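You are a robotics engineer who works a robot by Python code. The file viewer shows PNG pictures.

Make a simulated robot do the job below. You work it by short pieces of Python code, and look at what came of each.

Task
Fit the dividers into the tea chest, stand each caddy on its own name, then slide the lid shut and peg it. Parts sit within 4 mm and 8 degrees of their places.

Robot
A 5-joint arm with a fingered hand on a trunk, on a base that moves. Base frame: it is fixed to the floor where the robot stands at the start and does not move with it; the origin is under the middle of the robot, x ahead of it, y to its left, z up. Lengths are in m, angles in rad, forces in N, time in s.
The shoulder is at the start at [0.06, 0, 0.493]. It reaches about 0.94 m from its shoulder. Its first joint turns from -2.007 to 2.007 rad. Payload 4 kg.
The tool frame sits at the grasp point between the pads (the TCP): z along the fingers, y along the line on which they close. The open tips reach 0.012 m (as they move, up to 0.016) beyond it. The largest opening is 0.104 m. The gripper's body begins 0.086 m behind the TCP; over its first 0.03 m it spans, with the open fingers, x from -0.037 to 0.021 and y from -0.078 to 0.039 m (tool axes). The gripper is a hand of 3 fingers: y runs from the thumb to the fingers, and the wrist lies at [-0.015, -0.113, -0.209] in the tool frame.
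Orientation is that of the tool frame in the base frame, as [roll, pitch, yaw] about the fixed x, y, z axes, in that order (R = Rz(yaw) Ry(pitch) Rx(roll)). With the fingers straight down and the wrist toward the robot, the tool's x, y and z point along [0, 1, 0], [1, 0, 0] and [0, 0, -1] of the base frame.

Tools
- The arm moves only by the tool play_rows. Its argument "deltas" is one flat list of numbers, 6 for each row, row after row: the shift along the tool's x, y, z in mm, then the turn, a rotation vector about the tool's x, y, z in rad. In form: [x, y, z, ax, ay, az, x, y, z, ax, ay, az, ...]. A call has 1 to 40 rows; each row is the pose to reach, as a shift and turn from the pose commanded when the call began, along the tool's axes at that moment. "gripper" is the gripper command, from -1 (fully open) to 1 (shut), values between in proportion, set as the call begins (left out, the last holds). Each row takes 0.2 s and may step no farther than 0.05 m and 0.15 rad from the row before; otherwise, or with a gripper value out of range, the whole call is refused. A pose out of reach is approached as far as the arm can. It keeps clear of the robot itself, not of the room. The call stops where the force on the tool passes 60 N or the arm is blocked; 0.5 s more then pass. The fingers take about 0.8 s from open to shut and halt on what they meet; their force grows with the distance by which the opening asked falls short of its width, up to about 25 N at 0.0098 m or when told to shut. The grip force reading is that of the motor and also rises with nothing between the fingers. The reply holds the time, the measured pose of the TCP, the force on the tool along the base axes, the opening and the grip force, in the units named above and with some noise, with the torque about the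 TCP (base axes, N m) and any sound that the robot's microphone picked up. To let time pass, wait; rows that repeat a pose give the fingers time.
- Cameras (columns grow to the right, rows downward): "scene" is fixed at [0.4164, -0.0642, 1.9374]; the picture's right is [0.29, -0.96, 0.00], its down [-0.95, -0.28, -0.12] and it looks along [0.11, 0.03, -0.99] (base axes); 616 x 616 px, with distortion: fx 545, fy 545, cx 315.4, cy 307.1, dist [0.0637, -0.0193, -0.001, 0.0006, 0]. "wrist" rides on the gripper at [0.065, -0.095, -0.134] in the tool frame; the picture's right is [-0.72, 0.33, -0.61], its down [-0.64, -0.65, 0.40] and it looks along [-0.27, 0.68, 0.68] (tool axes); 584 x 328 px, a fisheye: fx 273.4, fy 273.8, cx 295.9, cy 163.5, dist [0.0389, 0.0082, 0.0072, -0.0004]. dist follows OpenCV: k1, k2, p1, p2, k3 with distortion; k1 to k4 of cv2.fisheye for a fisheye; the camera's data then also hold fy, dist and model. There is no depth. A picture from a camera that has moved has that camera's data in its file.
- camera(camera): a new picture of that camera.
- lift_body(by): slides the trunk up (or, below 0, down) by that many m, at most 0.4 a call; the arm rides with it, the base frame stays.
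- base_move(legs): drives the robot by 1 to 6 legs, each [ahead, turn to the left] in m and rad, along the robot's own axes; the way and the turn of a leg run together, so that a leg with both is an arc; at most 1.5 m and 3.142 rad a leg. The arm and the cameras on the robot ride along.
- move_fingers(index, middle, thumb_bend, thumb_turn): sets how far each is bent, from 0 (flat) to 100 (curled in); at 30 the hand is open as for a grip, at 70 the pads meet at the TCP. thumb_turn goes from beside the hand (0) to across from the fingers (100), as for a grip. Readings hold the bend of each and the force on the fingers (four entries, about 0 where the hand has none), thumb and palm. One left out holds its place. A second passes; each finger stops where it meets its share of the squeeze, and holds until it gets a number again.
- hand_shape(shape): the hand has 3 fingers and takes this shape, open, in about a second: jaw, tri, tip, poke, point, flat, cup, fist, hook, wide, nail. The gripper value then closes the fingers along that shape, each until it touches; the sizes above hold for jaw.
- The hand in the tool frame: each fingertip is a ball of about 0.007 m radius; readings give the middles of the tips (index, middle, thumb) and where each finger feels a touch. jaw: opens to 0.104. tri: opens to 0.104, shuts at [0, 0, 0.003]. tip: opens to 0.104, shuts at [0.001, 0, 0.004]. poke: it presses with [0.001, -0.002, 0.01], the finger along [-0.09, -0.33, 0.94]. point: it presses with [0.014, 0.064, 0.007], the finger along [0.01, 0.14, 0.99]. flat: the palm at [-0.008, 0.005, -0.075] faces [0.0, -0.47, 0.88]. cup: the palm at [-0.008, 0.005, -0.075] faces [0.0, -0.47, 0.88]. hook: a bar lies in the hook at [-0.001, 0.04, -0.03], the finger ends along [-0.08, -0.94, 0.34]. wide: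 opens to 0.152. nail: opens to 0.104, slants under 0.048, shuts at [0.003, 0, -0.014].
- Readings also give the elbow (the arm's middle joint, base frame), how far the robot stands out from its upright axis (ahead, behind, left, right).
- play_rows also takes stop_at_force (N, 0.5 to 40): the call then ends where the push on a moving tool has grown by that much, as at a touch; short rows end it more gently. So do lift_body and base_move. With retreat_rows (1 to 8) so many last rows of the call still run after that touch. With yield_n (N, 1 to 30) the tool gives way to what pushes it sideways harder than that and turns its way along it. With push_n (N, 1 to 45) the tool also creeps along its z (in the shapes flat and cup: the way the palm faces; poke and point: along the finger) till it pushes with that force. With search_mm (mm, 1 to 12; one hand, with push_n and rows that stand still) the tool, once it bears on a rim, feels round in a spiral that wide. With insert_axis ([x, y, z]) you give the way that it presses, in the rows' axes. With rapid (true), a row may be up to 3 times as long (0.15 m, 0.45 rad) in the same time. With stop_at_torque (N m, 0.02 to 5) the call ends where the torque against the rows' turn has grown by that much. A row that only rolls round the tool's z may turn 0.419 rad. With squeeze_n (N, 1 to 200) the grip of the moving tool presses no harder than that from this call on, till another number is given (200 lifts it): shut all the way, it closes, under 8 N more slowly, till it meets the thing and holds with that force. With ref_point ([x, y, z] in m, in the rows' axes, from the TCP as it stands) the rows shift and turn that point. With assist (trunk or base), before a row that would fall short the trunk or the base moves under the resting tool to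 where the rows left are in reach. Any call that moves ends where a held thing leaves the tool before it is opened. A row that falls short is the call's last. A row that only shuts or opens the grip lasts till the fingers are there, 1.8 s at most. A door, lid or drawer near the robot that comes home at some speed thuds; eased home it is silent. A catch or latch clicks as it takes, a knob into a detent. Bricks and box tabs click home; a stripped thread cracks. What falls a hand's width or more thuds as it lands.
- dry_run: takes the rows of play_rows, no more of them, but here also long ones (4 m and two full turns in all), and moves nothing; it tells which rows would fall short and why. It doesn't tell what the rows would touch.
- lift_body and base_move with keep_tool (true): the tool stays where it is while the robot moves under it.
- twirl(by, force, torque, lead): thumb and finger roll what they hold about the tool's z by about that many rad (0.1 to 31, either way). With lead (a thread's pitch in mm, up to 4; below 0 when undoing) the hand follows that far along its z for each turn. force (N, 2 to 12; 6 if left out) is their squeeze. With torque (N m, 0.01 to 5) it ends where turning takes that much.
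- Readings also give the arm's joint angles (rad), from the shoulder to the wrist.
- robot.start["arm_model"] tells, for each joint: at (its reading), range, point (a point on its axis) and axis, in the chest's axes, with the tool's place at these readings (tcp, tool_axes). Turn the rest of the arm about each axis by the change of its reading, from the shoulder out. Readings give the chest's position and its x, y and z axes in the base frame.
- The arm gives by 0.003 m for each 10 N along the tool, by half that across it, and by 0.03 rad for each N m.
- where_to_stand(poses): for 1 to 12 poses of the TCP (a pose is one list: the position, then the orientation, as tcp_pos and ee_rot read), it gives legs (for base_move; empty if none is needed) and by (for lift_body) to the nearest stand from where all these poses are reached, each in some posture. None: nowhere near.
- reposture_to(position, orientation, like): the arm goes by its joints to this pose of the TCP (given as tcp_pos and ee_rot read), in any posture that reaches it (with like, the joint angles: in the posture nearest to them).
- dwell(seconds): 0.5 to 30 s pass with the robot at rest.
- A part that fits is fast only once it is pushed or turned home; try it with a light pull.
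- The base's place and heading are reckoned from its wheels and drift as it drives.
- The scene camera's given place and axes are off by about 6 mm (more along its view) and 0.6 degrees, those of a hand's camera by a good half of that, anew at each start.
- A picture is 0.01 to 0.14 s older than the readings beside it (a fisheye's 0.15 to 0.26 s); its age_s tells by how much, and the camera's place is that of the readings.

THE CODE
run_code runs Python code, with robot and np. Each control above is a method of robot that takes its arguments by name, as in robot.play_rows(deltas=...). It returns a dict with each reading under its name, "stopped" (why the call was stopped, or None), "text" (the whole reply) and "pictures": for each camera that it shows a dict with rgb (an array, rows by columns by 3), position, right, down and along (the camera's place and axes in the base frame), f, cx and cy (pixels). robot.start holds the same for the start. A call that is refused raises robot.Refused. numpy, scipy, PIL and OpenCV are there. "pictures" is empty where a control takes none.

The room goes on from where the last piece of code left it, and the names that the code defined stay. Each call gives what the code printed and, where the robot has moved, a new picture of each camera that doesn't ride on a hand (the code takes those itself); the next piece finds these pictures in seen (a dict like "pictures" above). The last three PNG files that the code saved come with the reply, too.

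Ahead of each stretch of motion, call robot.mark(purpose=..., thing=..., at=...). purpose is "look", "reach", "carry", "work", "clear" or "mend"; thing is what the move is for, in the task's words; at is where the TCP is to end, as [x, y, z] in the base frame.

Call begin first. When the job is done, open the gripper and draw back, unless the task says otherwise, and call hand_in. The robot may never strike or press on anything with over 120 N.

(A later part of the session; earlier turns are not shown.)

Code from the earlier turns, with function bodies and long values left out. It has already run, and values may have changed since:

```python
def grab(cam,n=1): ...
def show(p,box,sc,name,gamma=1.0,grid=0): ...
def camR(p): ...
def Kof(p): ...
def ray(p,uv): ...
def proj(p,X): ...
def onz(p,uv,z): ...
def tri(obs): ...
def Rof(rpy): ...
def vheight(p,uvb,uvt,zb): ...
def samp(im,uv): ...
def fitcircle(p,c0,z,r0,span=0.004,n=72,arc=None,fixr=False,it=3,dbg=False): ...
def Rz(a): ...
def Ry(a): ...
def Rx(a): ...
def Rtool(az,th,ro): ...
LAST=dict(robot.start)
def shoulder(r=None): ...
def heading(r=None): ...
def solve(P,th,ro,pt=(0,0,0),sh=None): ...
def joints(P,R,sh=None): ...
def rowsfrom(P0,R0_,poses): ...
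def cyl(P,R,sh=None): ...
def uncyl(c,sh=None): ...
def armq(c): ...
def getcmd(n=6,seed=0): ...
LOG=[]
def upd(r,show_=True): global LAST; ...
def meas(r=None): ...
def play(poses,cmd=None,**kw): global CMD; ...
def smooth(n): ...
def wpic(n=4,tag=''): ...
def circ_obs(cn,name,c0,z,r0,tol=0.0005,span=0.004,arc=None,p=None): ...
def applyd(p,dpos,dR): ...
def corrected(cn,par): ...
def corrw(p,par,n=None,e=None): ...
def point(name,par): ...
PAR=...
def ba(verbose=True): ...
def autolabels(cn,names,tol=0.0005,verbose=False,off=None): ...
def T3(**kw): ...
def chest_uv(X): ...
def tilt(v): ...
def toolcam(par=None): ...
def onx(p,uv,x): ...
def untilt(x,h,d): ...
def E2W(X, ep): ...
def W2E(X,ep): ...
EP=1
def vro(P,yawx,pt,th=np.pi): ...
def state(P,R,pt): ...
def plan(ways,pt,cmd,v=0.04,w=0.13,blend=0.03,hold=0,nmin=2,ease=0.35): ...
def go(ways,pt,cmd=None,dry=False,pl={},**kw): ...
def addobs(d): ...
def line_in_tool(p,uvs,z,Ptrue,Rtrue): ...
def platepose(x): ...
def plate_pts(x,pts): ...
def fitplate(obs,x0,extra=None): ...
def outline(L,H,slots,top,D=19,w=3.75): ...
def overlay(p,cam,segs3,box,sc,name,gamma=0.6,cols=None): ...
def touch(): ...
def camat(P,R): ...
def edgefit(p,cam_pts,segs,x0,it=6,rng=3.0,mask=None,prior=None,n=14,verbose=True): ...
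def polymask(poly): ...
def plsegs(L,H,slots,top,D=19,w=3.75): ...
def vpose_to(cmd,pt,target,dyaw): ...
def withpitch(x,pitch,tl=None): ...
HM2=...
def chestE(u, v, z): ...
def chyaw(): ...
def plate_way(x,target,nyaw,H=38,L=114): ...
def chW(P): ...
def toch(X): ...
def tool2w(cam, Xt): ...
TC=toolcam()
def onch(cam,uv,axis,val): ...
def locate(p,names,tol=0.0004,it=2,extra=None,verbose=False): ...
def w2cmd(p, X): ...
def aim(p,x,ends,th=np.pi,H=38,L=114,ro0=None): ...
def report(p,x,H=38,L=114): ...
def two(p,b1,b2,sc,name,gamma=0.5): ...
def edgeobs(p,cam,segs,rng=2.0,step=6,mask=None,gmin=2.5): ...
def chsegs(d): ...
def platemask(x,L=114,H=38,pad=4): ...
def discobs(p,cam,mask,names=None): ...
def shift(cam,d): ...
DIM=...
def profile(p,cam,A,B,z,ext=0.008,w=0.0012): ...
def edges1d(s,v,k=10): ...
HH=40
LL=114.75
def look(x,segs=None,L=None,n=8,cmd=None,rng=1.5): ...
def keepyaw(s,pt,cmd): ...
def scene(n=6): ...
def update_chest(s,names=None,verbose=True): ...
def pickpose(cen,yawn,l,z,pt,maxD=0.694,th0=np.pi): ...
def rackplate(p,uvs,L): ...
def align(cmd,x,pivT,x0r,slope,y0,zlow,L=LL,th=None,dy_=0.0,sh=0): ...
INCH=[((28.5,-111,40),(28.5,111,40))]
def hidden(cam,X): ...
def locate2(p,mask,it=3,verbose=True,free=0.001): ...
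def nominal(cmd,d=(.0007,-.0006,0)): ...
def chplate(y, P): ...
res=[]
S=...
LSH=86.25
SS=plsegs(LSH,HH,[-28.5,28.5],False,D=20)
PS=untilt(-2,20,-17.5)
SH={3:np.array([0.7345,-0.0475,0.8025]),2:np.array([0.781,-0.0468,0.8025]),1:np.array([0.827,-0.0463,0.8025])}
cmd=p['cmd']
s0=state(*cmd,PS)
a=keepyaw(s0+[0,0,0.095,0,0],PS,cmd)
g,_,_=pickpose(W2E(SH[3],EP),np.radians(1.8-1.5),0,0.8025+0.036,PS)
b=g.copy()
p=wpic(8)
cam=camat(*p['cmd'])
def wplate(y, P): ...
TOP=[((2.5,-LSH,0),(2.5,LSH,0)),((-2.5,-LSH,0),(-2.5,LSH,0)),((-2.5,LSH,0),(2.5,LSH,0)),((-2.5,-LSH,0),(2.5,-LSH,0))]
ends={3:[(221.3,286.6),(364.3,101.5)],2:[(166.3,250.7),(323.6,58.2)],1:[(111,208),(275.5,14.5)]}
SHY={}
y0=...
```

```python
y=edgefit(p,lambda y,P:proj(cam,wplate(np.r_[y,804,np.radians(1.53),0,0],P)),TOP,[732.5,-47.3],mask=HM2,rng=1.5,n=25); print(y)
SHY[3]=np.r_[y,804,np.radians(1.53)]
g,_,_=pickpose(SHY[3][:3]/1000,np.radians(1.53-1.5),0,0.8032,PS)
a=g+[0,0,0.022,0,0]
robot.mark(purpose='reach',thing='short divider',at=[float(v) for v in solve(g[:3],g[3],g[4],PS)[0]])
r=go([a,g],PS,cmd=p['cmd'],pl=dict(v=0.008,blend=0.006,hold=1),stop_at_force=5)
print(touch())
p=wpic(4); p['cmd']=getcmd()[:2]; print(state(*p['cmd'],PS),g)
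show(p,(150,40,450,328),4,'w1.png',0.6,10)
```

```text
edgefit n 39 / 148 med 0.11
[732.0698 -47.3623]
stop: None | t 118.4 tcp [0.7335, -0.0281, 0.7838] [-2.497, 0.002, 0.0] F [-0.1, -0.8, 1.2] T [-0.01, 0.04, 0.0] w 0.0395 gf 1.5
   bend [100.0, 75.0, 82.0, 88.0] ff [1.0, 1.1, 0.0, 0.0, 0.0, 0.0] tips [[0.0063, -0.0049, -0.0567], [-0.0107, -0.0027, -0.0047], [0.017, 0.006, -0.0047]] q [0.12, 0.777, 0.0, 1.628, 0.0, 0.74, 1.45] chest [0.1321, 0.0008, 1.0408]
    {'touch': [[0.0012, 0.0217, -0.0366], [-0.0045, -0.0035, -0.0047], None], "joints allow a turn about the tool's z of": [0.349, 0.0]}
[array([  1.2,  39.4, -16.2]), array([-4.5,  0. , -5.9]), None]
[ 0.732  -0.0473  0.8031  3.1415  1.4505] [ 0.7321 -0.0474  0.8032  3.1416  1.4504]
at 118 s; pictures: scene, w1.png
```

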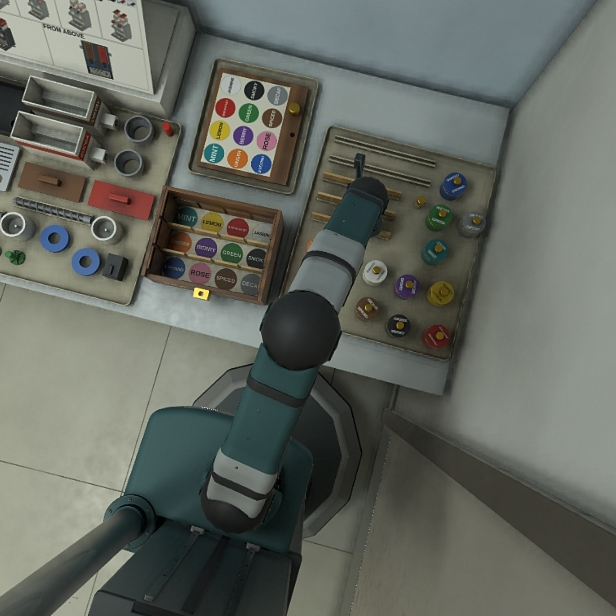

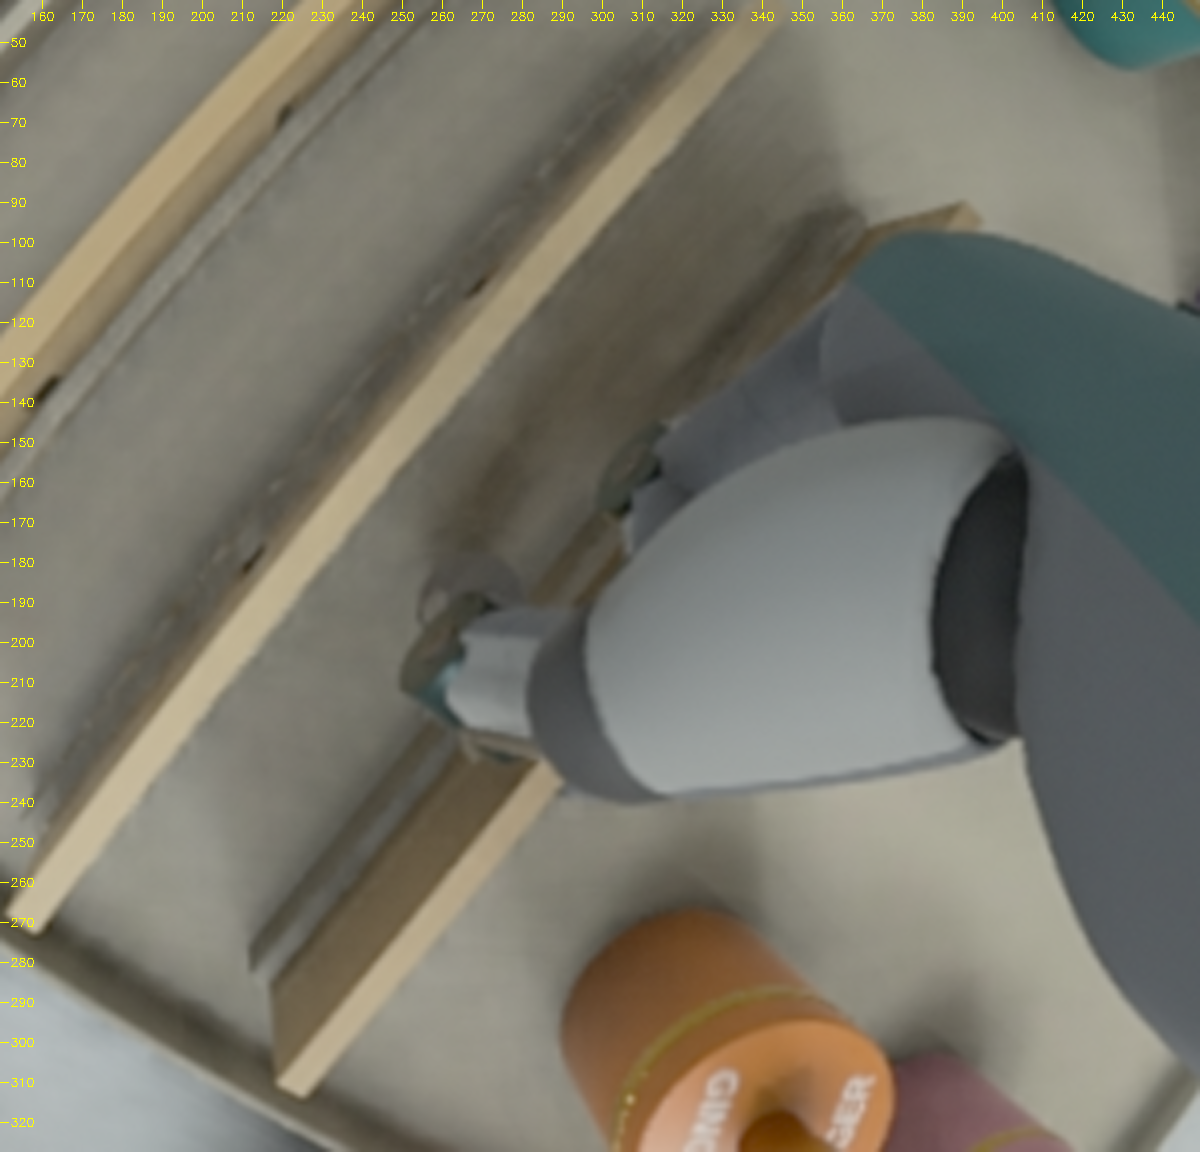

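```python
for r in LOG[-26:]:
    if 'bend' in r: print(r.get('clock'),r.get('tcp_pos'),r['bend'],r['finger forces'],np.round(tilt(r['fingertips'])[1:],1).tolist(),'mean' if 'mean force' in r else '')
```

```text
72.5 [0.9161, -0.0539, 0.7917] [100.0, 76.0, 69.0, 93.0] [0.1, 0.7, 0.1, 0.0, 0.7, 0.0] [[-9.7, 1.5, -9.3], [8.4, 1.3, -3.8]] mean
73.5 [0.9164, -0.054, 0.7916] [100.0, 76.0, 69.0, 93.0] [1.2, 3.5, 0.1, 0.0, 1.8, 0.0] [[-9.7, 0.7, -8.9], [9.2, 4.0, -4.2]] mean
75.0 [0.9164, -0.054, 0.7916] [100.0, 76.0, 69.0, 93.0] [1.2, 3.5, 0.0, 0.0, 1.9, 0.1] [[-9.7, 0.7, -8.9], [9.2, 4.0, -4.2]] mean
76.6 [0.9106, -0.0548, 0.8414] [100.0, 76.0, 74.0, 94.0] [0.0, 1.4, 0.1, 0.1, 1.4, 0.0] [[-10.2, 2.1, -8.1], [8.2, 7.6, -3.1]] 
77.5 [0.9139, -0.0536, 0.8315] [100.0, 76.0, 74.0, 94.0] [0.0, 1.4, 0.0, 0.0, 1.4, 0.1] [[-10.2, 2.1, -8.1], [8.2, 7.6, -3.1]] mean
79.9 [0.9161, -0.0542, 0.7919] [100.0, 76.0, 74.0, 94.0] [4.4, 4.0, 0.1, 0.0, 1.7, 0.0] [[-9.5, -0.9, -7.7], [8.2, 7.6, -3.1]] 
81.2 [0.9155, -0.0555, 0.7903] [100.0, 76.0, 75.0, 92.0] [2.9, 0.8, 0.0, 0.1, 0.0, 0.0] [[-10.5, 0.5, -8.4], [10.7, 9.6, -2.0]] mean
82.3 [0.9158, -0.0559, 0.7904] [100.0, 76.0, 44.0, 95.0] [0.6, 1.4, 0.0, 0.0, 3.7, 0.1] [[-10.5, 0.5, -8.4], [7.0, -5.0, -6.0]] mean
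84.0 [0.9159, -0.0544, 0.8197] [100.0, 77.0, 43.0, 96.0] [0.2, 7.0, 0.0, 0.0, 6.9, 0.1] [[-10.5, -0.7, -10.4], [5.7, -5.1, -6.7]] mean
85.7 [0.8742, -0.0543, 0.8276] [100.0, 77.0, 43.0, 96.0] [0.1, 6.9, 0.0, 0.0, 6.9, 0.1] [[-10.4, -1.1, -12.1], [5.7, -5.1, -6.7]] mean
88.4 [0.8742, -0.0546, 0.7909] [100.0, 79.0, 68.0, 96.0] [1.4, 8.0, 0.0, 0.1, 6.1, 0.0] [[-9.7, -0.6, -15.7], [6.1, -3.6, -5.3]] 
89.7 [0.8723, -0.0555, 0.788] [100.0, 79.0, 84.0, 86.0] [4.1, 5.0, 0.0, 0.1, 0.0, 0.1] [[-10.4, -3.2, -16.9], [18.8, 15.8, -1.1]] mean
91.0 [0.8734, -0.0546, 0.7863] [100.0, 79.0, 84.0, 87.0] [3.6, 5.2, 0.0, 0.1, 0.0, 0.0] [[-8.9, -2.2, -17.0], [17.6, 16.8, -0.4]] mean
92.5 [0.8735, -0.0546, 0.7861] [99.0, 72.0, 69.0, 94.0] [0.0, 1.3, 0.0, 0.0, 0.0, 0.0] [[-11.5, 2.1, 1.3], [7.9, 0.6, -3.4]] mean
93.8 [0.8711, -0.0548, 0.7859] [100.0, 74.0, 75.0, 92.0] [5.5, 8.1, 0.1, 0.1, 0.0, 0.1] [[-10.3, -0.5, -3.2], [10.6, 3.3, -2.7]] mean
95.0 [0.872, -0.0538, 0.7863] [100.0, 74.0, 68.0, 94.0] [0.5, 3.4, 0.0, 0.0, 2.4, 0.0] [[-10.6, -1.4, -5.2], [7.3, 0.5, -5.6]] mean
96.5 [0.873, -0.0535, 0.815] [100.0, 74.0, 67.0, 95.0] [0.6, 2.3, 0.0, 0.0, 1.7, 0.0] [[-10.4, -0.9, -5.2], [6.2, 0.5, -6.0]] mean
101.8 [0.5687, 0.2278, 0.8795] [100.0, 74.0, 67.0, 95.0] [0.5, 1.9, 0.0, 0.0, 1.4, 0.0] [[-10.4, -0.9, -5.2], [6.2, 0.5, -6.0]] mean
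102.9 [0.5708, 0.2284, 0.8765] [100.0, 74.0, 67.0, 95.0] [0.5, 2.1, 0.1, 0.0, 1.5, 0.1] [[-10.4, -0.9, -5.2], [6.2, 0.5, -6.0]] mean
105.6 [0.5698, 0.2288, 0.8493] [100.0, 75.0, 73.0, 93.0] [4.5, 4.8, 0.0, 0.0, 0.2, 0.0] [[-10.4, 2.3, -4.4], [9.1, 2.5, -2.5]] mean
107.8 [0.5712, 0.2284, 0.8192] [99.0, 76.0, 73.0, 96.0] [2.9, 6.6, 0.1, 0.0, 5.4, 0.1] [[-9.5, -2.2, -9.5], [6.8, 3.1, -2.4]] 
109.1 [0.571, 0.2283, 0.8193] [100.0, 70.0, 73.0, 93.0] [1.6, 0.4, 0.0, 0.1, 0.0, 0.0] [[-10.5, 1.5, 6.5], [16.8, -3.7, -2.8]] mean
111.2 [0.572, 0.229, 0.8028] [100.0, 70.0, 72.0, 92.0] [0.0, 0.1, 0.0, 0.0, 0.0, 0.0] [[-12.3, 2.3, 7.4], [16.9, -3.7, -1.9]] mean
115.2 [0.7359, -0.0296, 0.8193] [100.0, 70.0, 72.0, 92.0] [0.1, 0.0, 0.0, 0.0, 0.0, 0.1] [[-11.0, 4.0, 6.4], [17.8, -5.2, -2.2]] 
116.5 [0.736, -0.0296, 0.8195] [100.0, 75.0, 82.0, 88.0] [0.1, 0.0, 0.1, 0.1, 0.0, 0.0] [[-10.7, 0.7, -5.4], [16.9, 3.6, -0.6]] mean
118.4 [0.7335, -0.0281, 0.7838] [100.0, 75.0, 82.0, 88.0] [1.0, 1.1, 0.0, 0.0, 0.0, 0.0] [[-10.7, 0.7, -5.4], [17.0, 7.6, -0.1]]
at 118 s; pictures: none, as the robot has not moved
```

```python
r=upd(robot.move_fingers(thumb_bend=72,thumb_turn=100)); print(touch(), tilt(LAST['fingertips']))
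p=wpic(4); p['cmd']=getcmd()[:2]
show(p,(150,40,450,328),4,'w1.png',0.6,10)
```

```text
stop: None | t 119.7 tcp [0.7335, -0.0281, 0.7837] [-2.496, 0.002, -0.003] F [-1.3, 0.3, -0.8] T [0.0, 0.0, -0.12] w 0.0424 gf 4.0
   bend [100.0, 75.0, 42.0, 95.0] ff [0.1, 4.0, 0.0, 0.0, 3.5, 0.1] tips [[0.0059, -0.0047, -0.0579], [-0.0107, -0.0027, -0.0047], [0.0058, -0.0102, -0.0008]] q [0.12, 0.775, 0.0, 1.628, 0.0, 0.738, 1.454] chest [0.1322, 0.0008, 1.0408]
    {'mean force': [-0.4, -0.27, 0.49], 'touch': [None, [-0.0046, -0.0037, -0.0049], [-0.0012, -0.015, -0.006]]}
[None, array([-4.6, -0. , -6.1]), array([ -1.2,  -8.4, -13.8])] [[  5.9     31.092  -49.0692]
 [-10.7      0.6723  -5.3785]
 [  5.8     -7.6646  -6.7775]]
at 120 s; pictures: scene, w1.png
```

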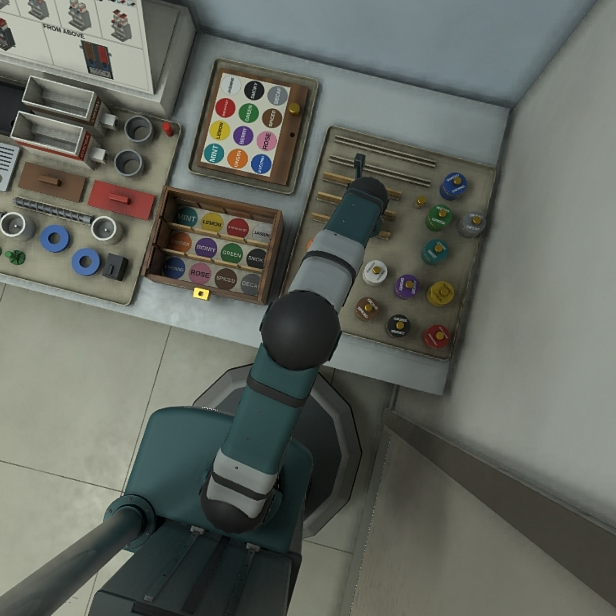

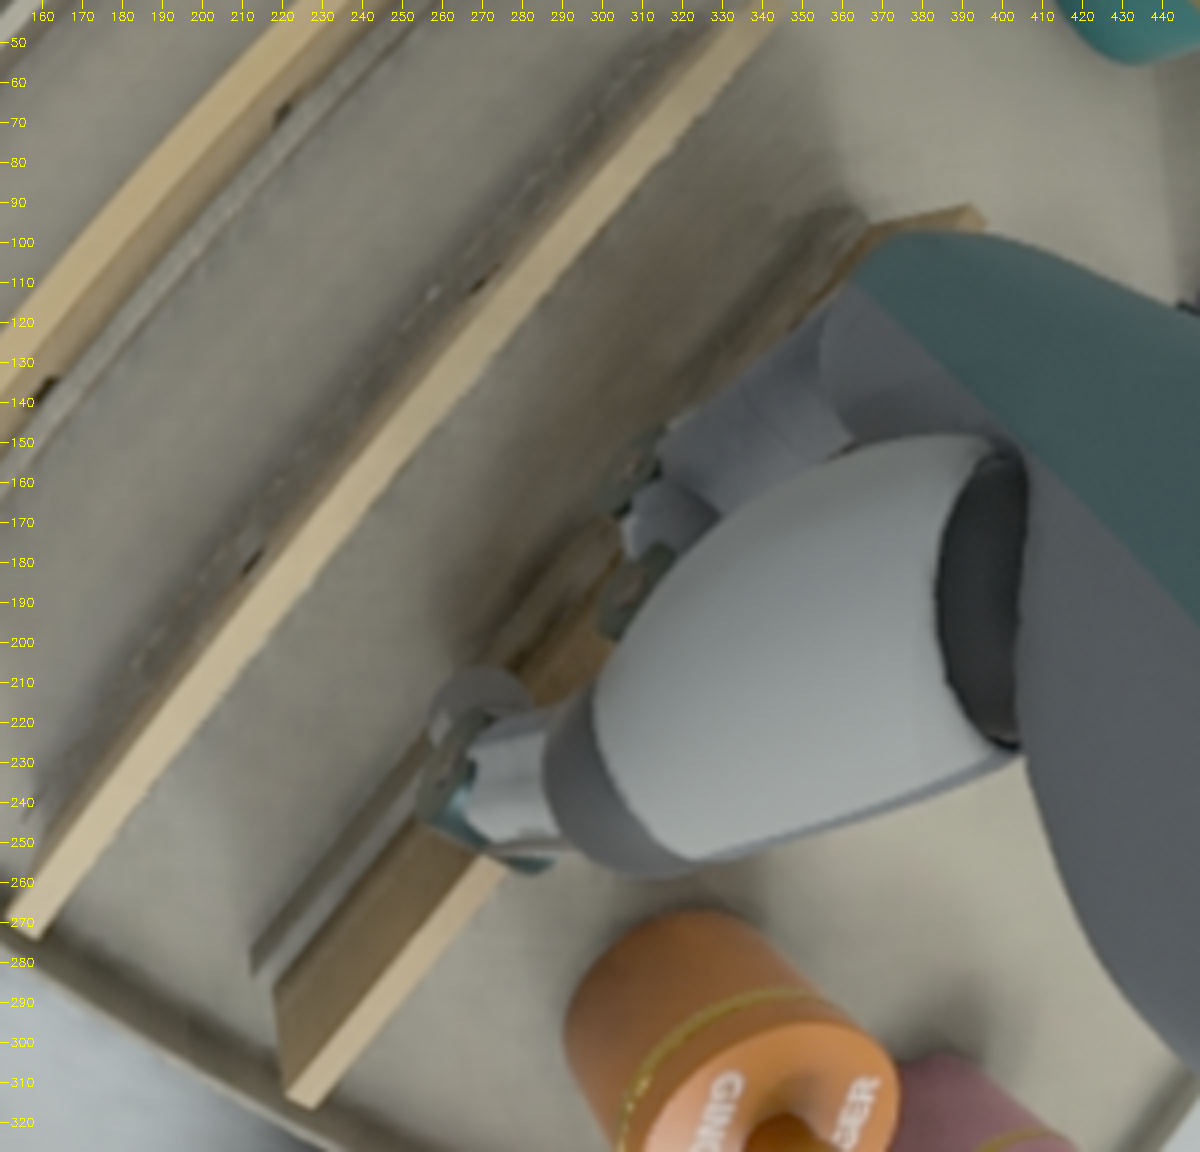

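```python
cmd=p['cmd']; s0=state(*cmd,PS); a=keepyaw(s0+[0,0,0.075,0,0],PS,cmd)
robot.mark(purpose='carry',thing='short divider',at=[float(v) for v in solve(a[:3],a[3],a[4],PS)[0]])
r=go([a],PS,cmd=cmd,pl=dict(v=0.018,hold=2)); print(touch(), tilt(LAST['fingertips']))
p=wpic(8); p['cmd']=CMD
x=np.r_[-3,20,-17.5,np.radians([-1.5,4,0])]
overlay(p,TC,[(plate_pts(x,[a])[0],plate_pts(x,[b])[0]) for a,b in SS],(150,40,450,328),4,'w1.png')
```

```text
stop: None | t 121.7 tcp [0.735, -0.0278, 0.8617] [-2.496, 0.001, -0.001] F [-0.3, 0.0, -0.5] T [-0.01, 0.0, 0.02] w 0.041 gf 8.4
   bend [100.0, 75.0, 66.0, 98.0] ff [1.7, 8.7, 0.1, 0.0, 7.2, 0.1] tips [[0.0059, -0.0047, -0.0579], [-0.0094, -0.0031, -0.0051], [0.0052, -0.0079, -0.0019]] q [0.12, 0.641, 0.0, 1.614, 0.0, 0.888, 1.45] chest [0.1323, 0.0008, 1.0408]
    {'mean force': [-0.04, 0.09, -0.08], 'touch': [[0.0012, 0.022, -0.0355], [-0.0057, -0.0046, -0.0045], [-0.0015, -0.0089, -0.0016]], "joints allow a turn about the tool's z of": [0.349, 0.0]}
[array([  1.2,  38.9, -15.1]), array([-5.7, -1. , -6.4]), array([-1.5, -6.1, -6.6])] [[  5.9     31.092  -49.0692]
 [ -9.4      0.5935  -5.9387]
 [  5.2     -5.1657  -6.2718]]
at 122 s; pictures: scene, w1.png
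```

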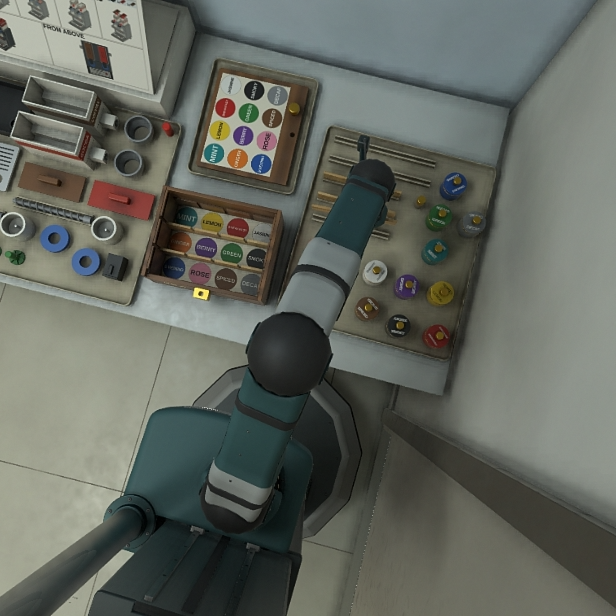

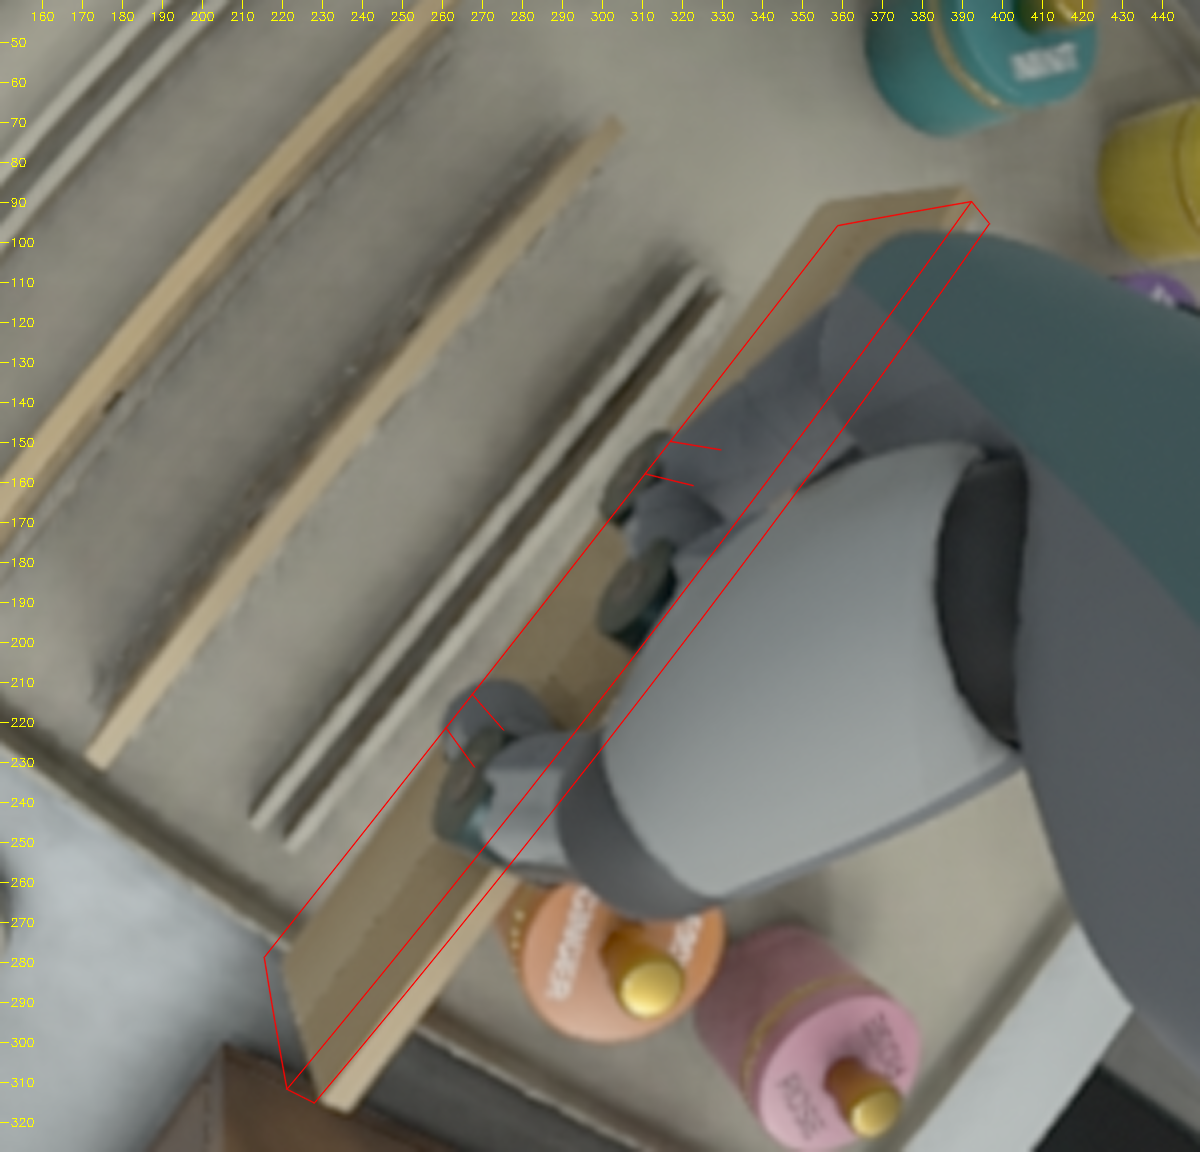

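```python
x=fitplate([((2.5,LSH,40),(355.3,90.3)),((2.5,LSH,0),(389.5,85.3)),((2.5,-LSH,40),(220.2,279.8)),((2.5,-LSH,0),(229.3,314.3)),((-2.5,-LSH,0),(236.3,317.6))],x)
SSV=[s_ for s_ in SS]
x=edgefit(p,lambda y,P:proj(TC,plate_pts(y,P)),SS,x,mask=HM2,rng=1.5,n=25); print(x[:3],np.degrees(x[3:]))
overlay(p,TC,[(plate_pts(x,[a])[0],plate_pts(x,[b])[0]) for a,b in SS],(150,40,450,328),4,'w1.png')
```

```text
pos [ -4.0235  20.4703 -17.297 ] deg [-4.6811  6.6048 -0.7216] sd [0.2659 0.7523 0.3676] [0.3873 0.5331 0.7103] res [-0.3 -0.1  0.3  0.   0.1  0.3 -0.   0.1 -0.1 -0.4]
edgefit n 112 / 283 med 0.09
[ -4.2488  20.7389 -17.6612] [-4.4571  7.7851 -0.4404]
at 122 s; pictures: w1.png
```

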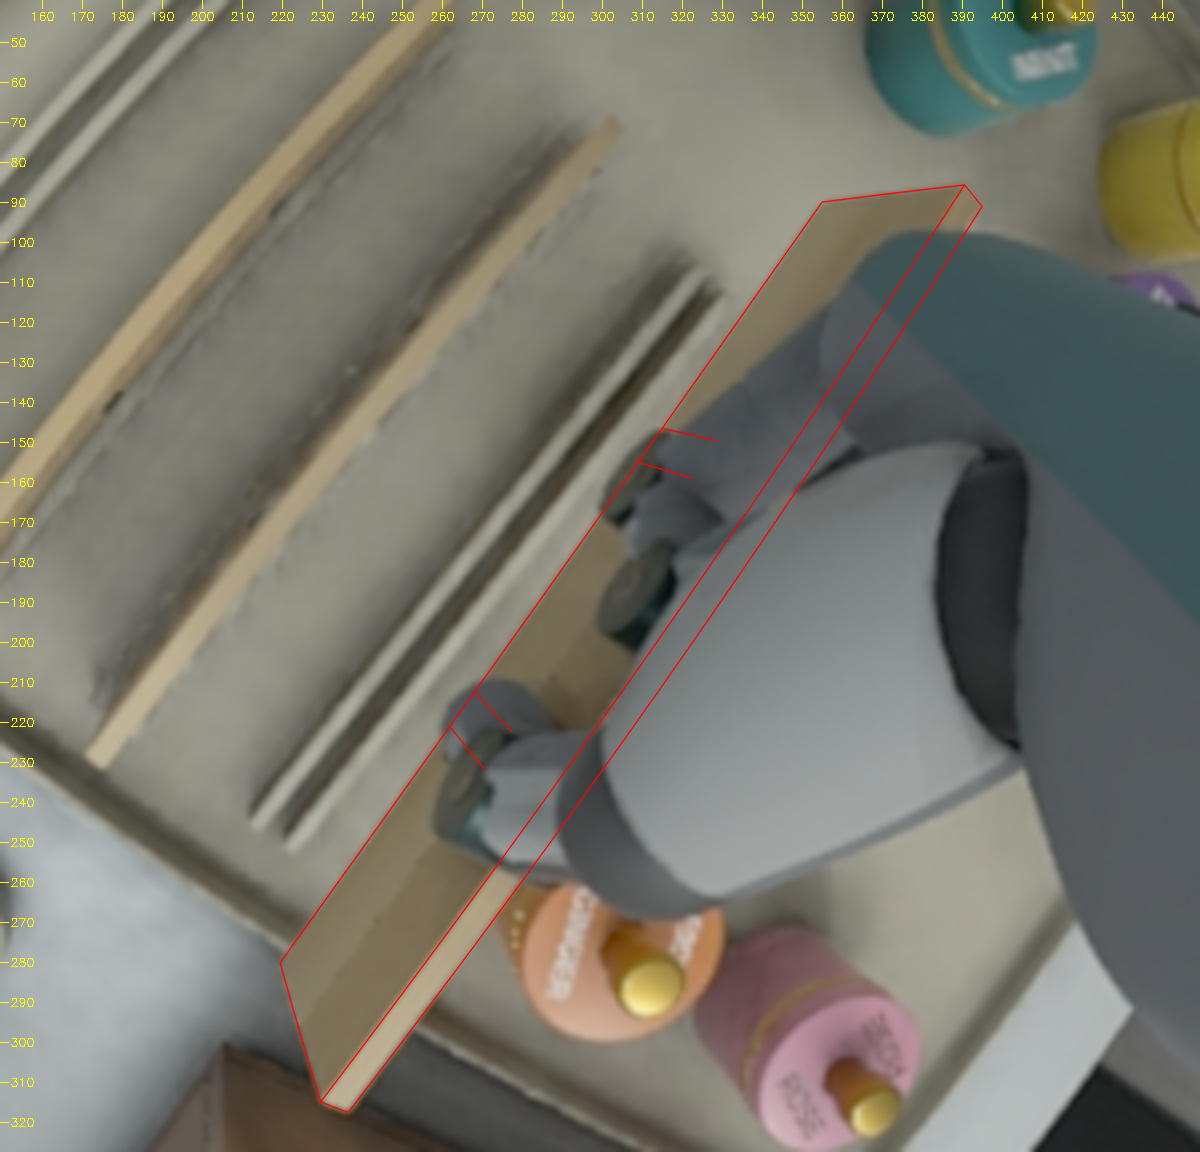

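```python
update_chest(scene())
cmd=p['cmd']; V=57
g,pt=aim(nominal(cmd),x,[(LSH-1.0,V,86),(-LSH-1.0,V,86)],np.pi,HH,LSH,ro0=0.5); print(g,pt)
s0=state(*cmd,pt); a=s0+[-0.012,0.02,0.04,0,-0.08]; b=g+[0,0,0.022,0,0]
robot.mark(purpose='carry',thing='short divider',at=[float(v) for v in solve(g[:3],g[3],g[4],pt)[0]])
r=go([a,b,g],pt,cmd=cmd,pl=dict(v=0.028,w=0.1,blend=[0.03,0.03],hold=3)); print(touch())
p,x=look(x,SS,LSH)
show(p,(0,0,584,328),2.4,'w1.png',0.6,20)
```

```text
chest 3 moved mm [2.1 2.8] deg 1.15 res 0.15
[0.5937 0.2682 0.8562 3.1416 0.5387] [0.0012 0.0297 0.0051]
stop: None | t 127.4 tcp [0.5725, 0.2674, 0.8783] [-2.497, 0.0, 1.574] F [0.7, 0.3, 0.1] T [0.01, -0.01, -0.01] w 0.0398 gf 7.3
   bend [100.0, 75.0, 67.0, 97.0] ff [1.0, 7.6, 0.0, 0.0, 6.6, 0.0] tips [[0.0047, -0.0052, -0.0584], [-0.0102, -0.0024, -0.0053], [0.0051, -0.0058, -0.0028]] q [-0.543, 0.503, 0.0, 1.794, 0.0, 0.845, 0.539] chest [0.1322, 0.0009, 1.0408]
    {'mean force': [0.09, 0.31, -0.3], 'touch': [[0.0024, 0.0227, -0.0351], [-0.0065, -0.0027, -0.0046], [-0.0015, -0.0065, -0.0016]], "joints allow a turn about the tool's z of": [0.0, 0.0]}
[array([  2.4,  39.3, -14.4]), array([-6.5,  0.6, -5.3]), array([-1.5, -4.2, -5.2])]
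locate discs 9 edges 96 med 0.1 d mm [ 0.6 -0.7 -0.1] deg [-0.   -0.19 -0.05] chest [-0.1 -0.3] -0.29
hand [ -2.5  23.2 -15.3] [-4.4  5.9  5.7] bottom [[83.0, 58.6, 75.4], [-88.7, 56.2, 91.9]] top [[86.8, 54.6, 115.0], [-84.9, 52.1, 131.5]]
at 127 s; pictures: scene, w1.png
```

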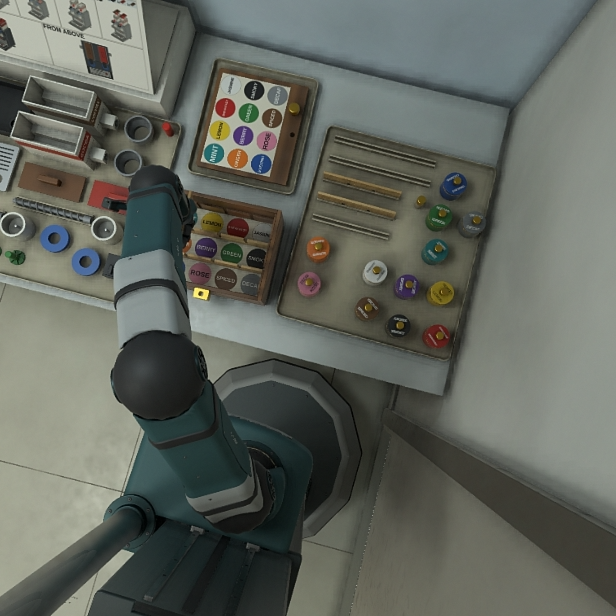

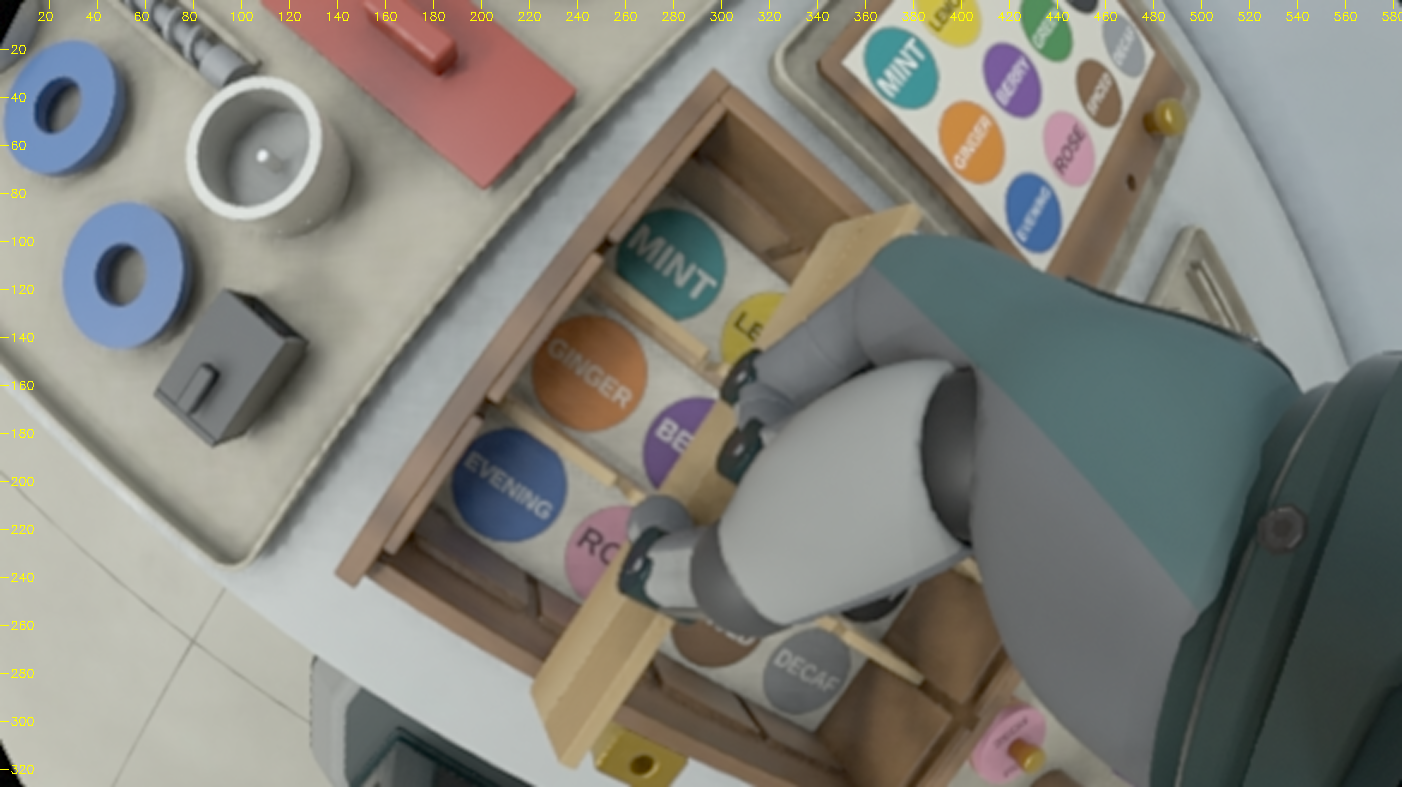

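```python
overlay(p,TC,[(plate_pts(x,[a])[0],plate_pts(x,[b])[0]) for a,b in SS],(180,50,420,328),5,'w1.png')
two(p,(320,70,400,130),(200,268,280,328),9,'w2.png',0.8)
```

```text
at 127 s; pictures: w1.png, w2.png
```

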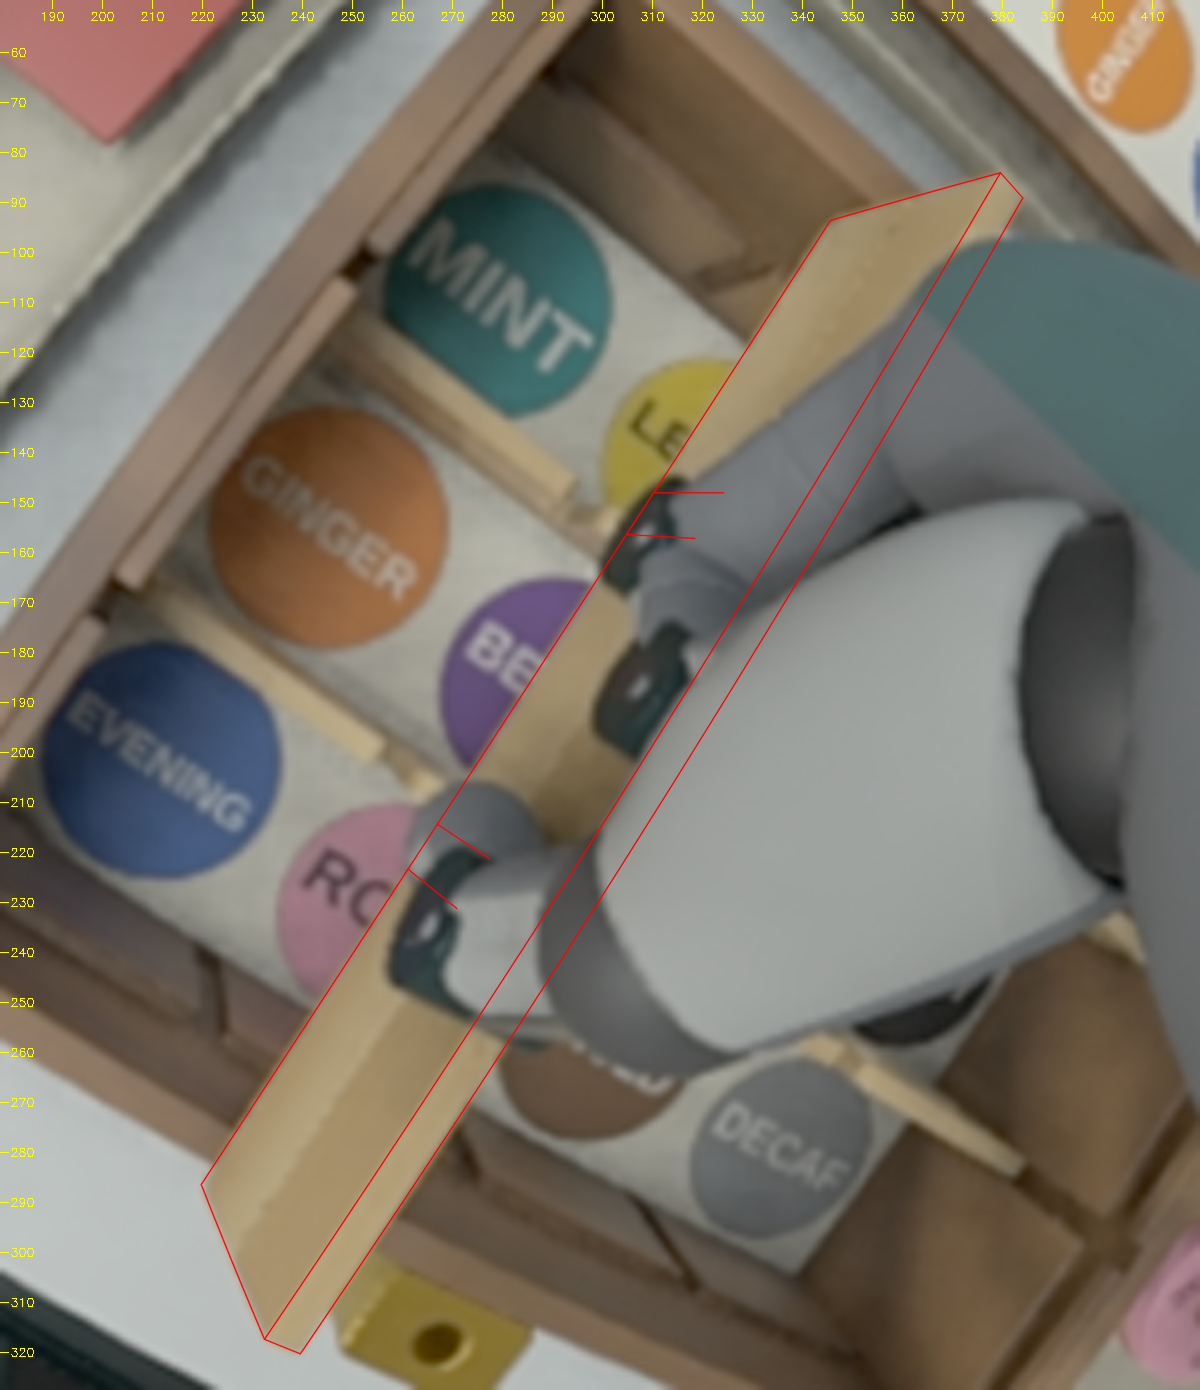

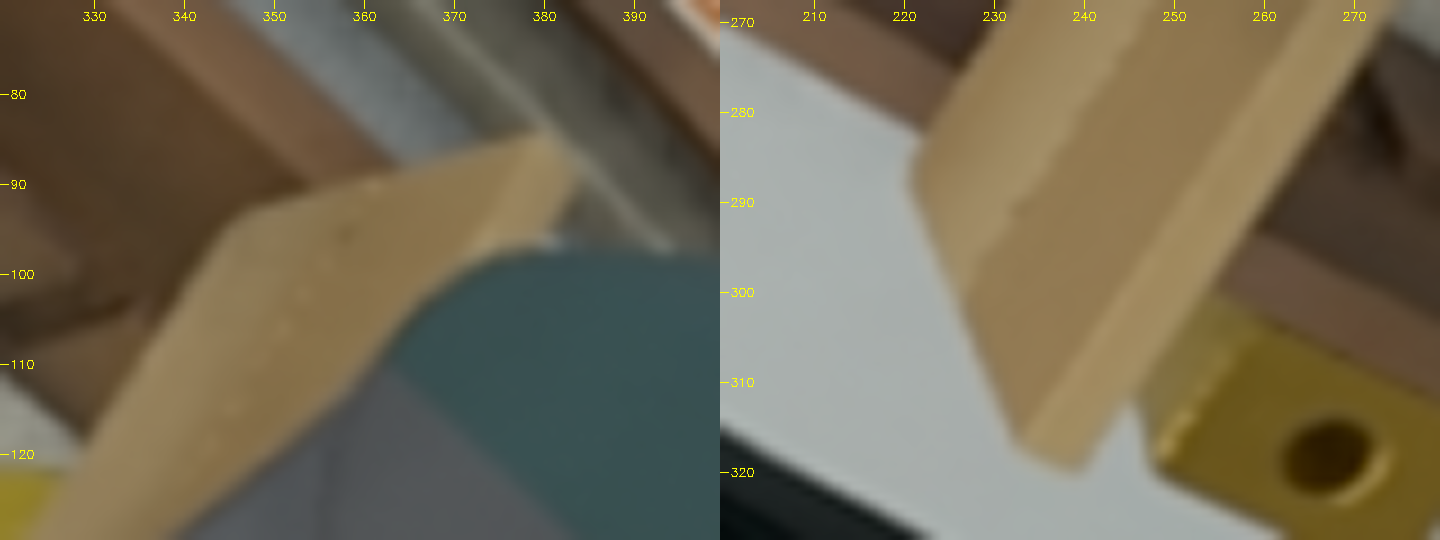

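```python
def aim2(p,x,uf,vb,vf,zf,th,L=None):
    "front bottom corner at (uf,vf,zf), back bottom corner at v=vb"
    L=L or LSH; zb=zf; 
    for i in range(4):
        dz=zb-zf; ub=uf+np.sqrt((2*L)**2-dz**2)
        g,pt=aim(p,x,[(ub,vb,zb),(uf,vf,zf)],th,HH,L)
        P,R,_=solve(g[:3],g[3],g[4],pt); B=plate_pts(x,[(0,L,HH),(0,-L,HH),(0,0,0),(0,0,HH)])@R.T+P; zb=zf+(B[0,2]-B[1,2])*1000
    n=(B[3]-B[2])@Rz(PAR['CH'][3])/0.04
    print('back z',round(zb,1),'pitch',round(np.degrees(np.arcsin((zf-zb)/2/L)),1),'tilt',round(np.degrees(np.arcsin(n[1])),1)); return g,pt
TH=np.pi-np.radians(4.8)
g,pt=aim2(p,x,-86.0,57,57,73,TH)
r=go([g],pt,cmd=p['cmd'],pl=dict(v=0.008,w=0.04,hold=3)); print(touch())
p,x=look(x,SS,LSH)
overlay(p,TC,[(plate_pts(x,[a])[0],plate_pts(x,[b])[0]) for a,b in SS],(180,50,420,328),5,'w1.png')
```

```text
back z 68.9 pitch 1.4 tilt 8.1
stop: None | t 128.9 tcp [0.5746, 0.2665, 0.8636] [-2.566, -0.046, 1.561] F [0.8, -0.2, -0.1] T [-0.02, -0.01, -0.05] w 0.0388 gf 5.9
   bend [99.0, 75.0, 67.0, 98.0] ff [0.3, 6.2, 0.0, 0.0, 5.8, 0.1] tips [[0.0054, -0.0052, -0.0572], [-0.0115, -0.0032, -0.0065], [0.0045, -0.0061, -0.0032]] q [-0.539, 0.482, 0.0, 1.878, 0.0, 0.696, 0.55] chest [0.1322, 0.0009, 1.0408]
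    {'mean force': [0.44, 0.03, -0.12], 'touch': [[0.001, 0.0232, -0.0345], [-0.0059, -0.0033, -0.006], [-0.0017, -0.0059, -0.0042]], "joints allow a turn about the tool's z of": [0.0, 0.0]}
[array([  1. ,  39.3, -13.6]), array([-5.9,  1. , -6.8]), array([-1.7, -2.2, -6.9])]
locate discs 9 edges 108 med 0.21 d mm [ 1.2 -0.3 -0.9] deg [ 0.01 -0.26  0.01] chest [0.  0.2] 0.01
hand [ -2.7  23.6 -14.4] [-5.   5.2  6.8] bottom [[86.6, 57.7, 65.9], [-85.7, 55.4, 72.6]] top [[88.2, 52.6, 105.5], [-84.1, 50.3, 112.2]]
at 129 s; pictures: scene, w1.png
```

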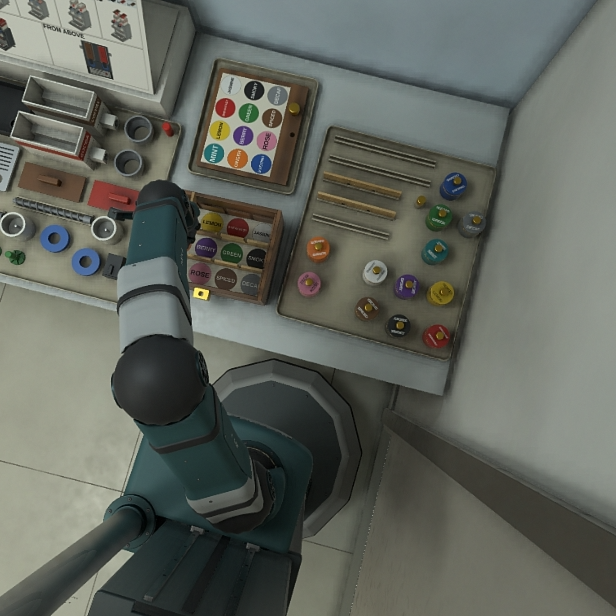

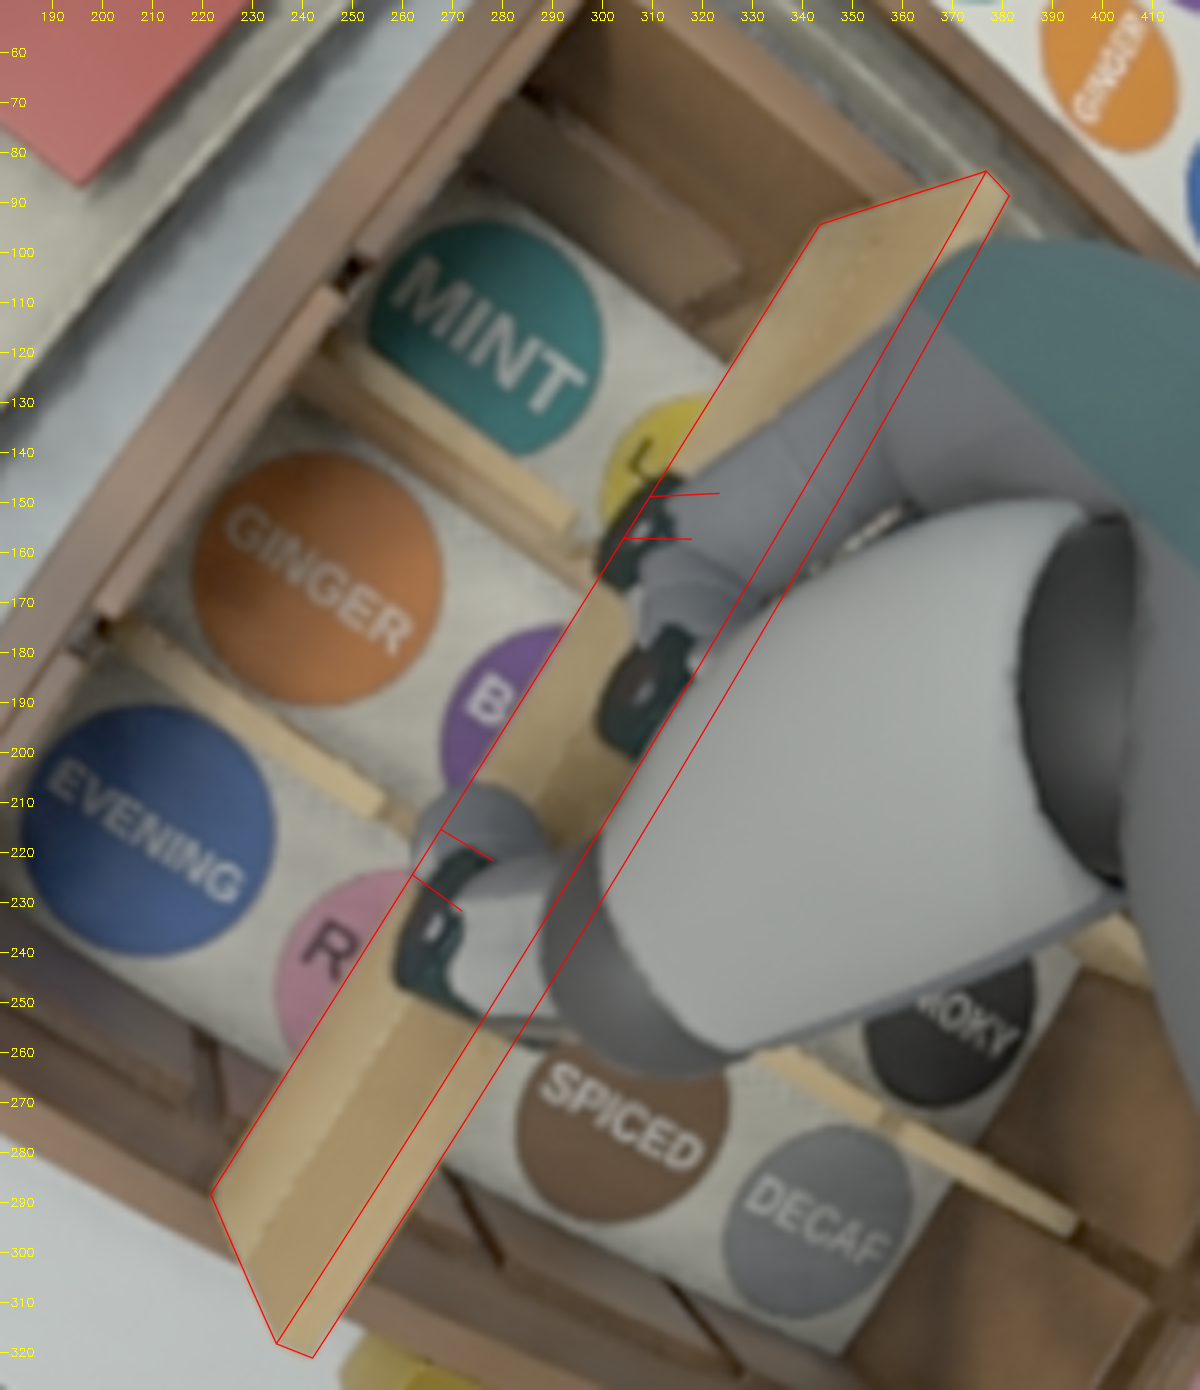

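```python
TH=np.pi-np.radians(5.5)
g,pt=aim2(p,x,-85.9,56.8,57.3,48.5,TH)
r=go([g],pt,cmd=p['cmd'],pl=dict(v=0.01,w=0.04,hold=2)); print(touch())
p,x=look(x,SS,LSH)
overlay(p,TC,[(plate_pts(x,[a])[0],plate_pts(x,[b])[0]) for a,b in SS],(180,50,420,328),5,'w1.png')
```

```text
back z 42.8 pitch 1.9 tilt 7.8
stop: None | t 130.2 tcp [0.5737, 0.2655, 0.8394] [-2.575, -0.05, 1.545] F [0.3, -0.4, -1.0] T [0.0, -0.01, 0.03] w 0.0388 gf 5.8
   bend [99.0, 75.0, 67.0, 98.0] ff [0.3, 6.1, 0.0, 0.0, 5.8, 0.1] tips [[0.0054, -0.0052, -0.0572], [-0.0115, -0.0032, -0.0065], [0.0045, -0.0061, -0.0032]] q [-0.539, 0.518, 0.0, 1.902, 0.0, 0.627, 0.567] chest [0.1322, 0.0009, 1.0408]
    {'mean force': [0.4, 0.32, -0.62], 'touch': [[0.0003, 0.0231, -0.0346], [-0.0061, -0.0031, -0.0053], [-0.0022, -0.006, -0.0042]], "joints allow a turn about the tool's z of": [0.0, 0.0]}
[array([  0.3,  39.3, -13.7]), array([-6.1,  0.7, -6.1]), array([-2.2, -2.3, -7. ])]
locate discs 8 edges 95 med 0.24 d mm [ 0.3 -1.1 -1.1] deg [-0.17 -0.09 -0.06] chest [0.3 0.1] -0.03
hand [ -2.7  23.4 -15.1] [-5.1  5.3  5.6] bottom [[85.7, 55.7, 45.2], [-86.8, 56.7, 46.9]] top [[86.0, 50.4, 84.8], [-86.5, 51.4, 86.5]]
at 130 s; pictures: scene, w1.png
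```

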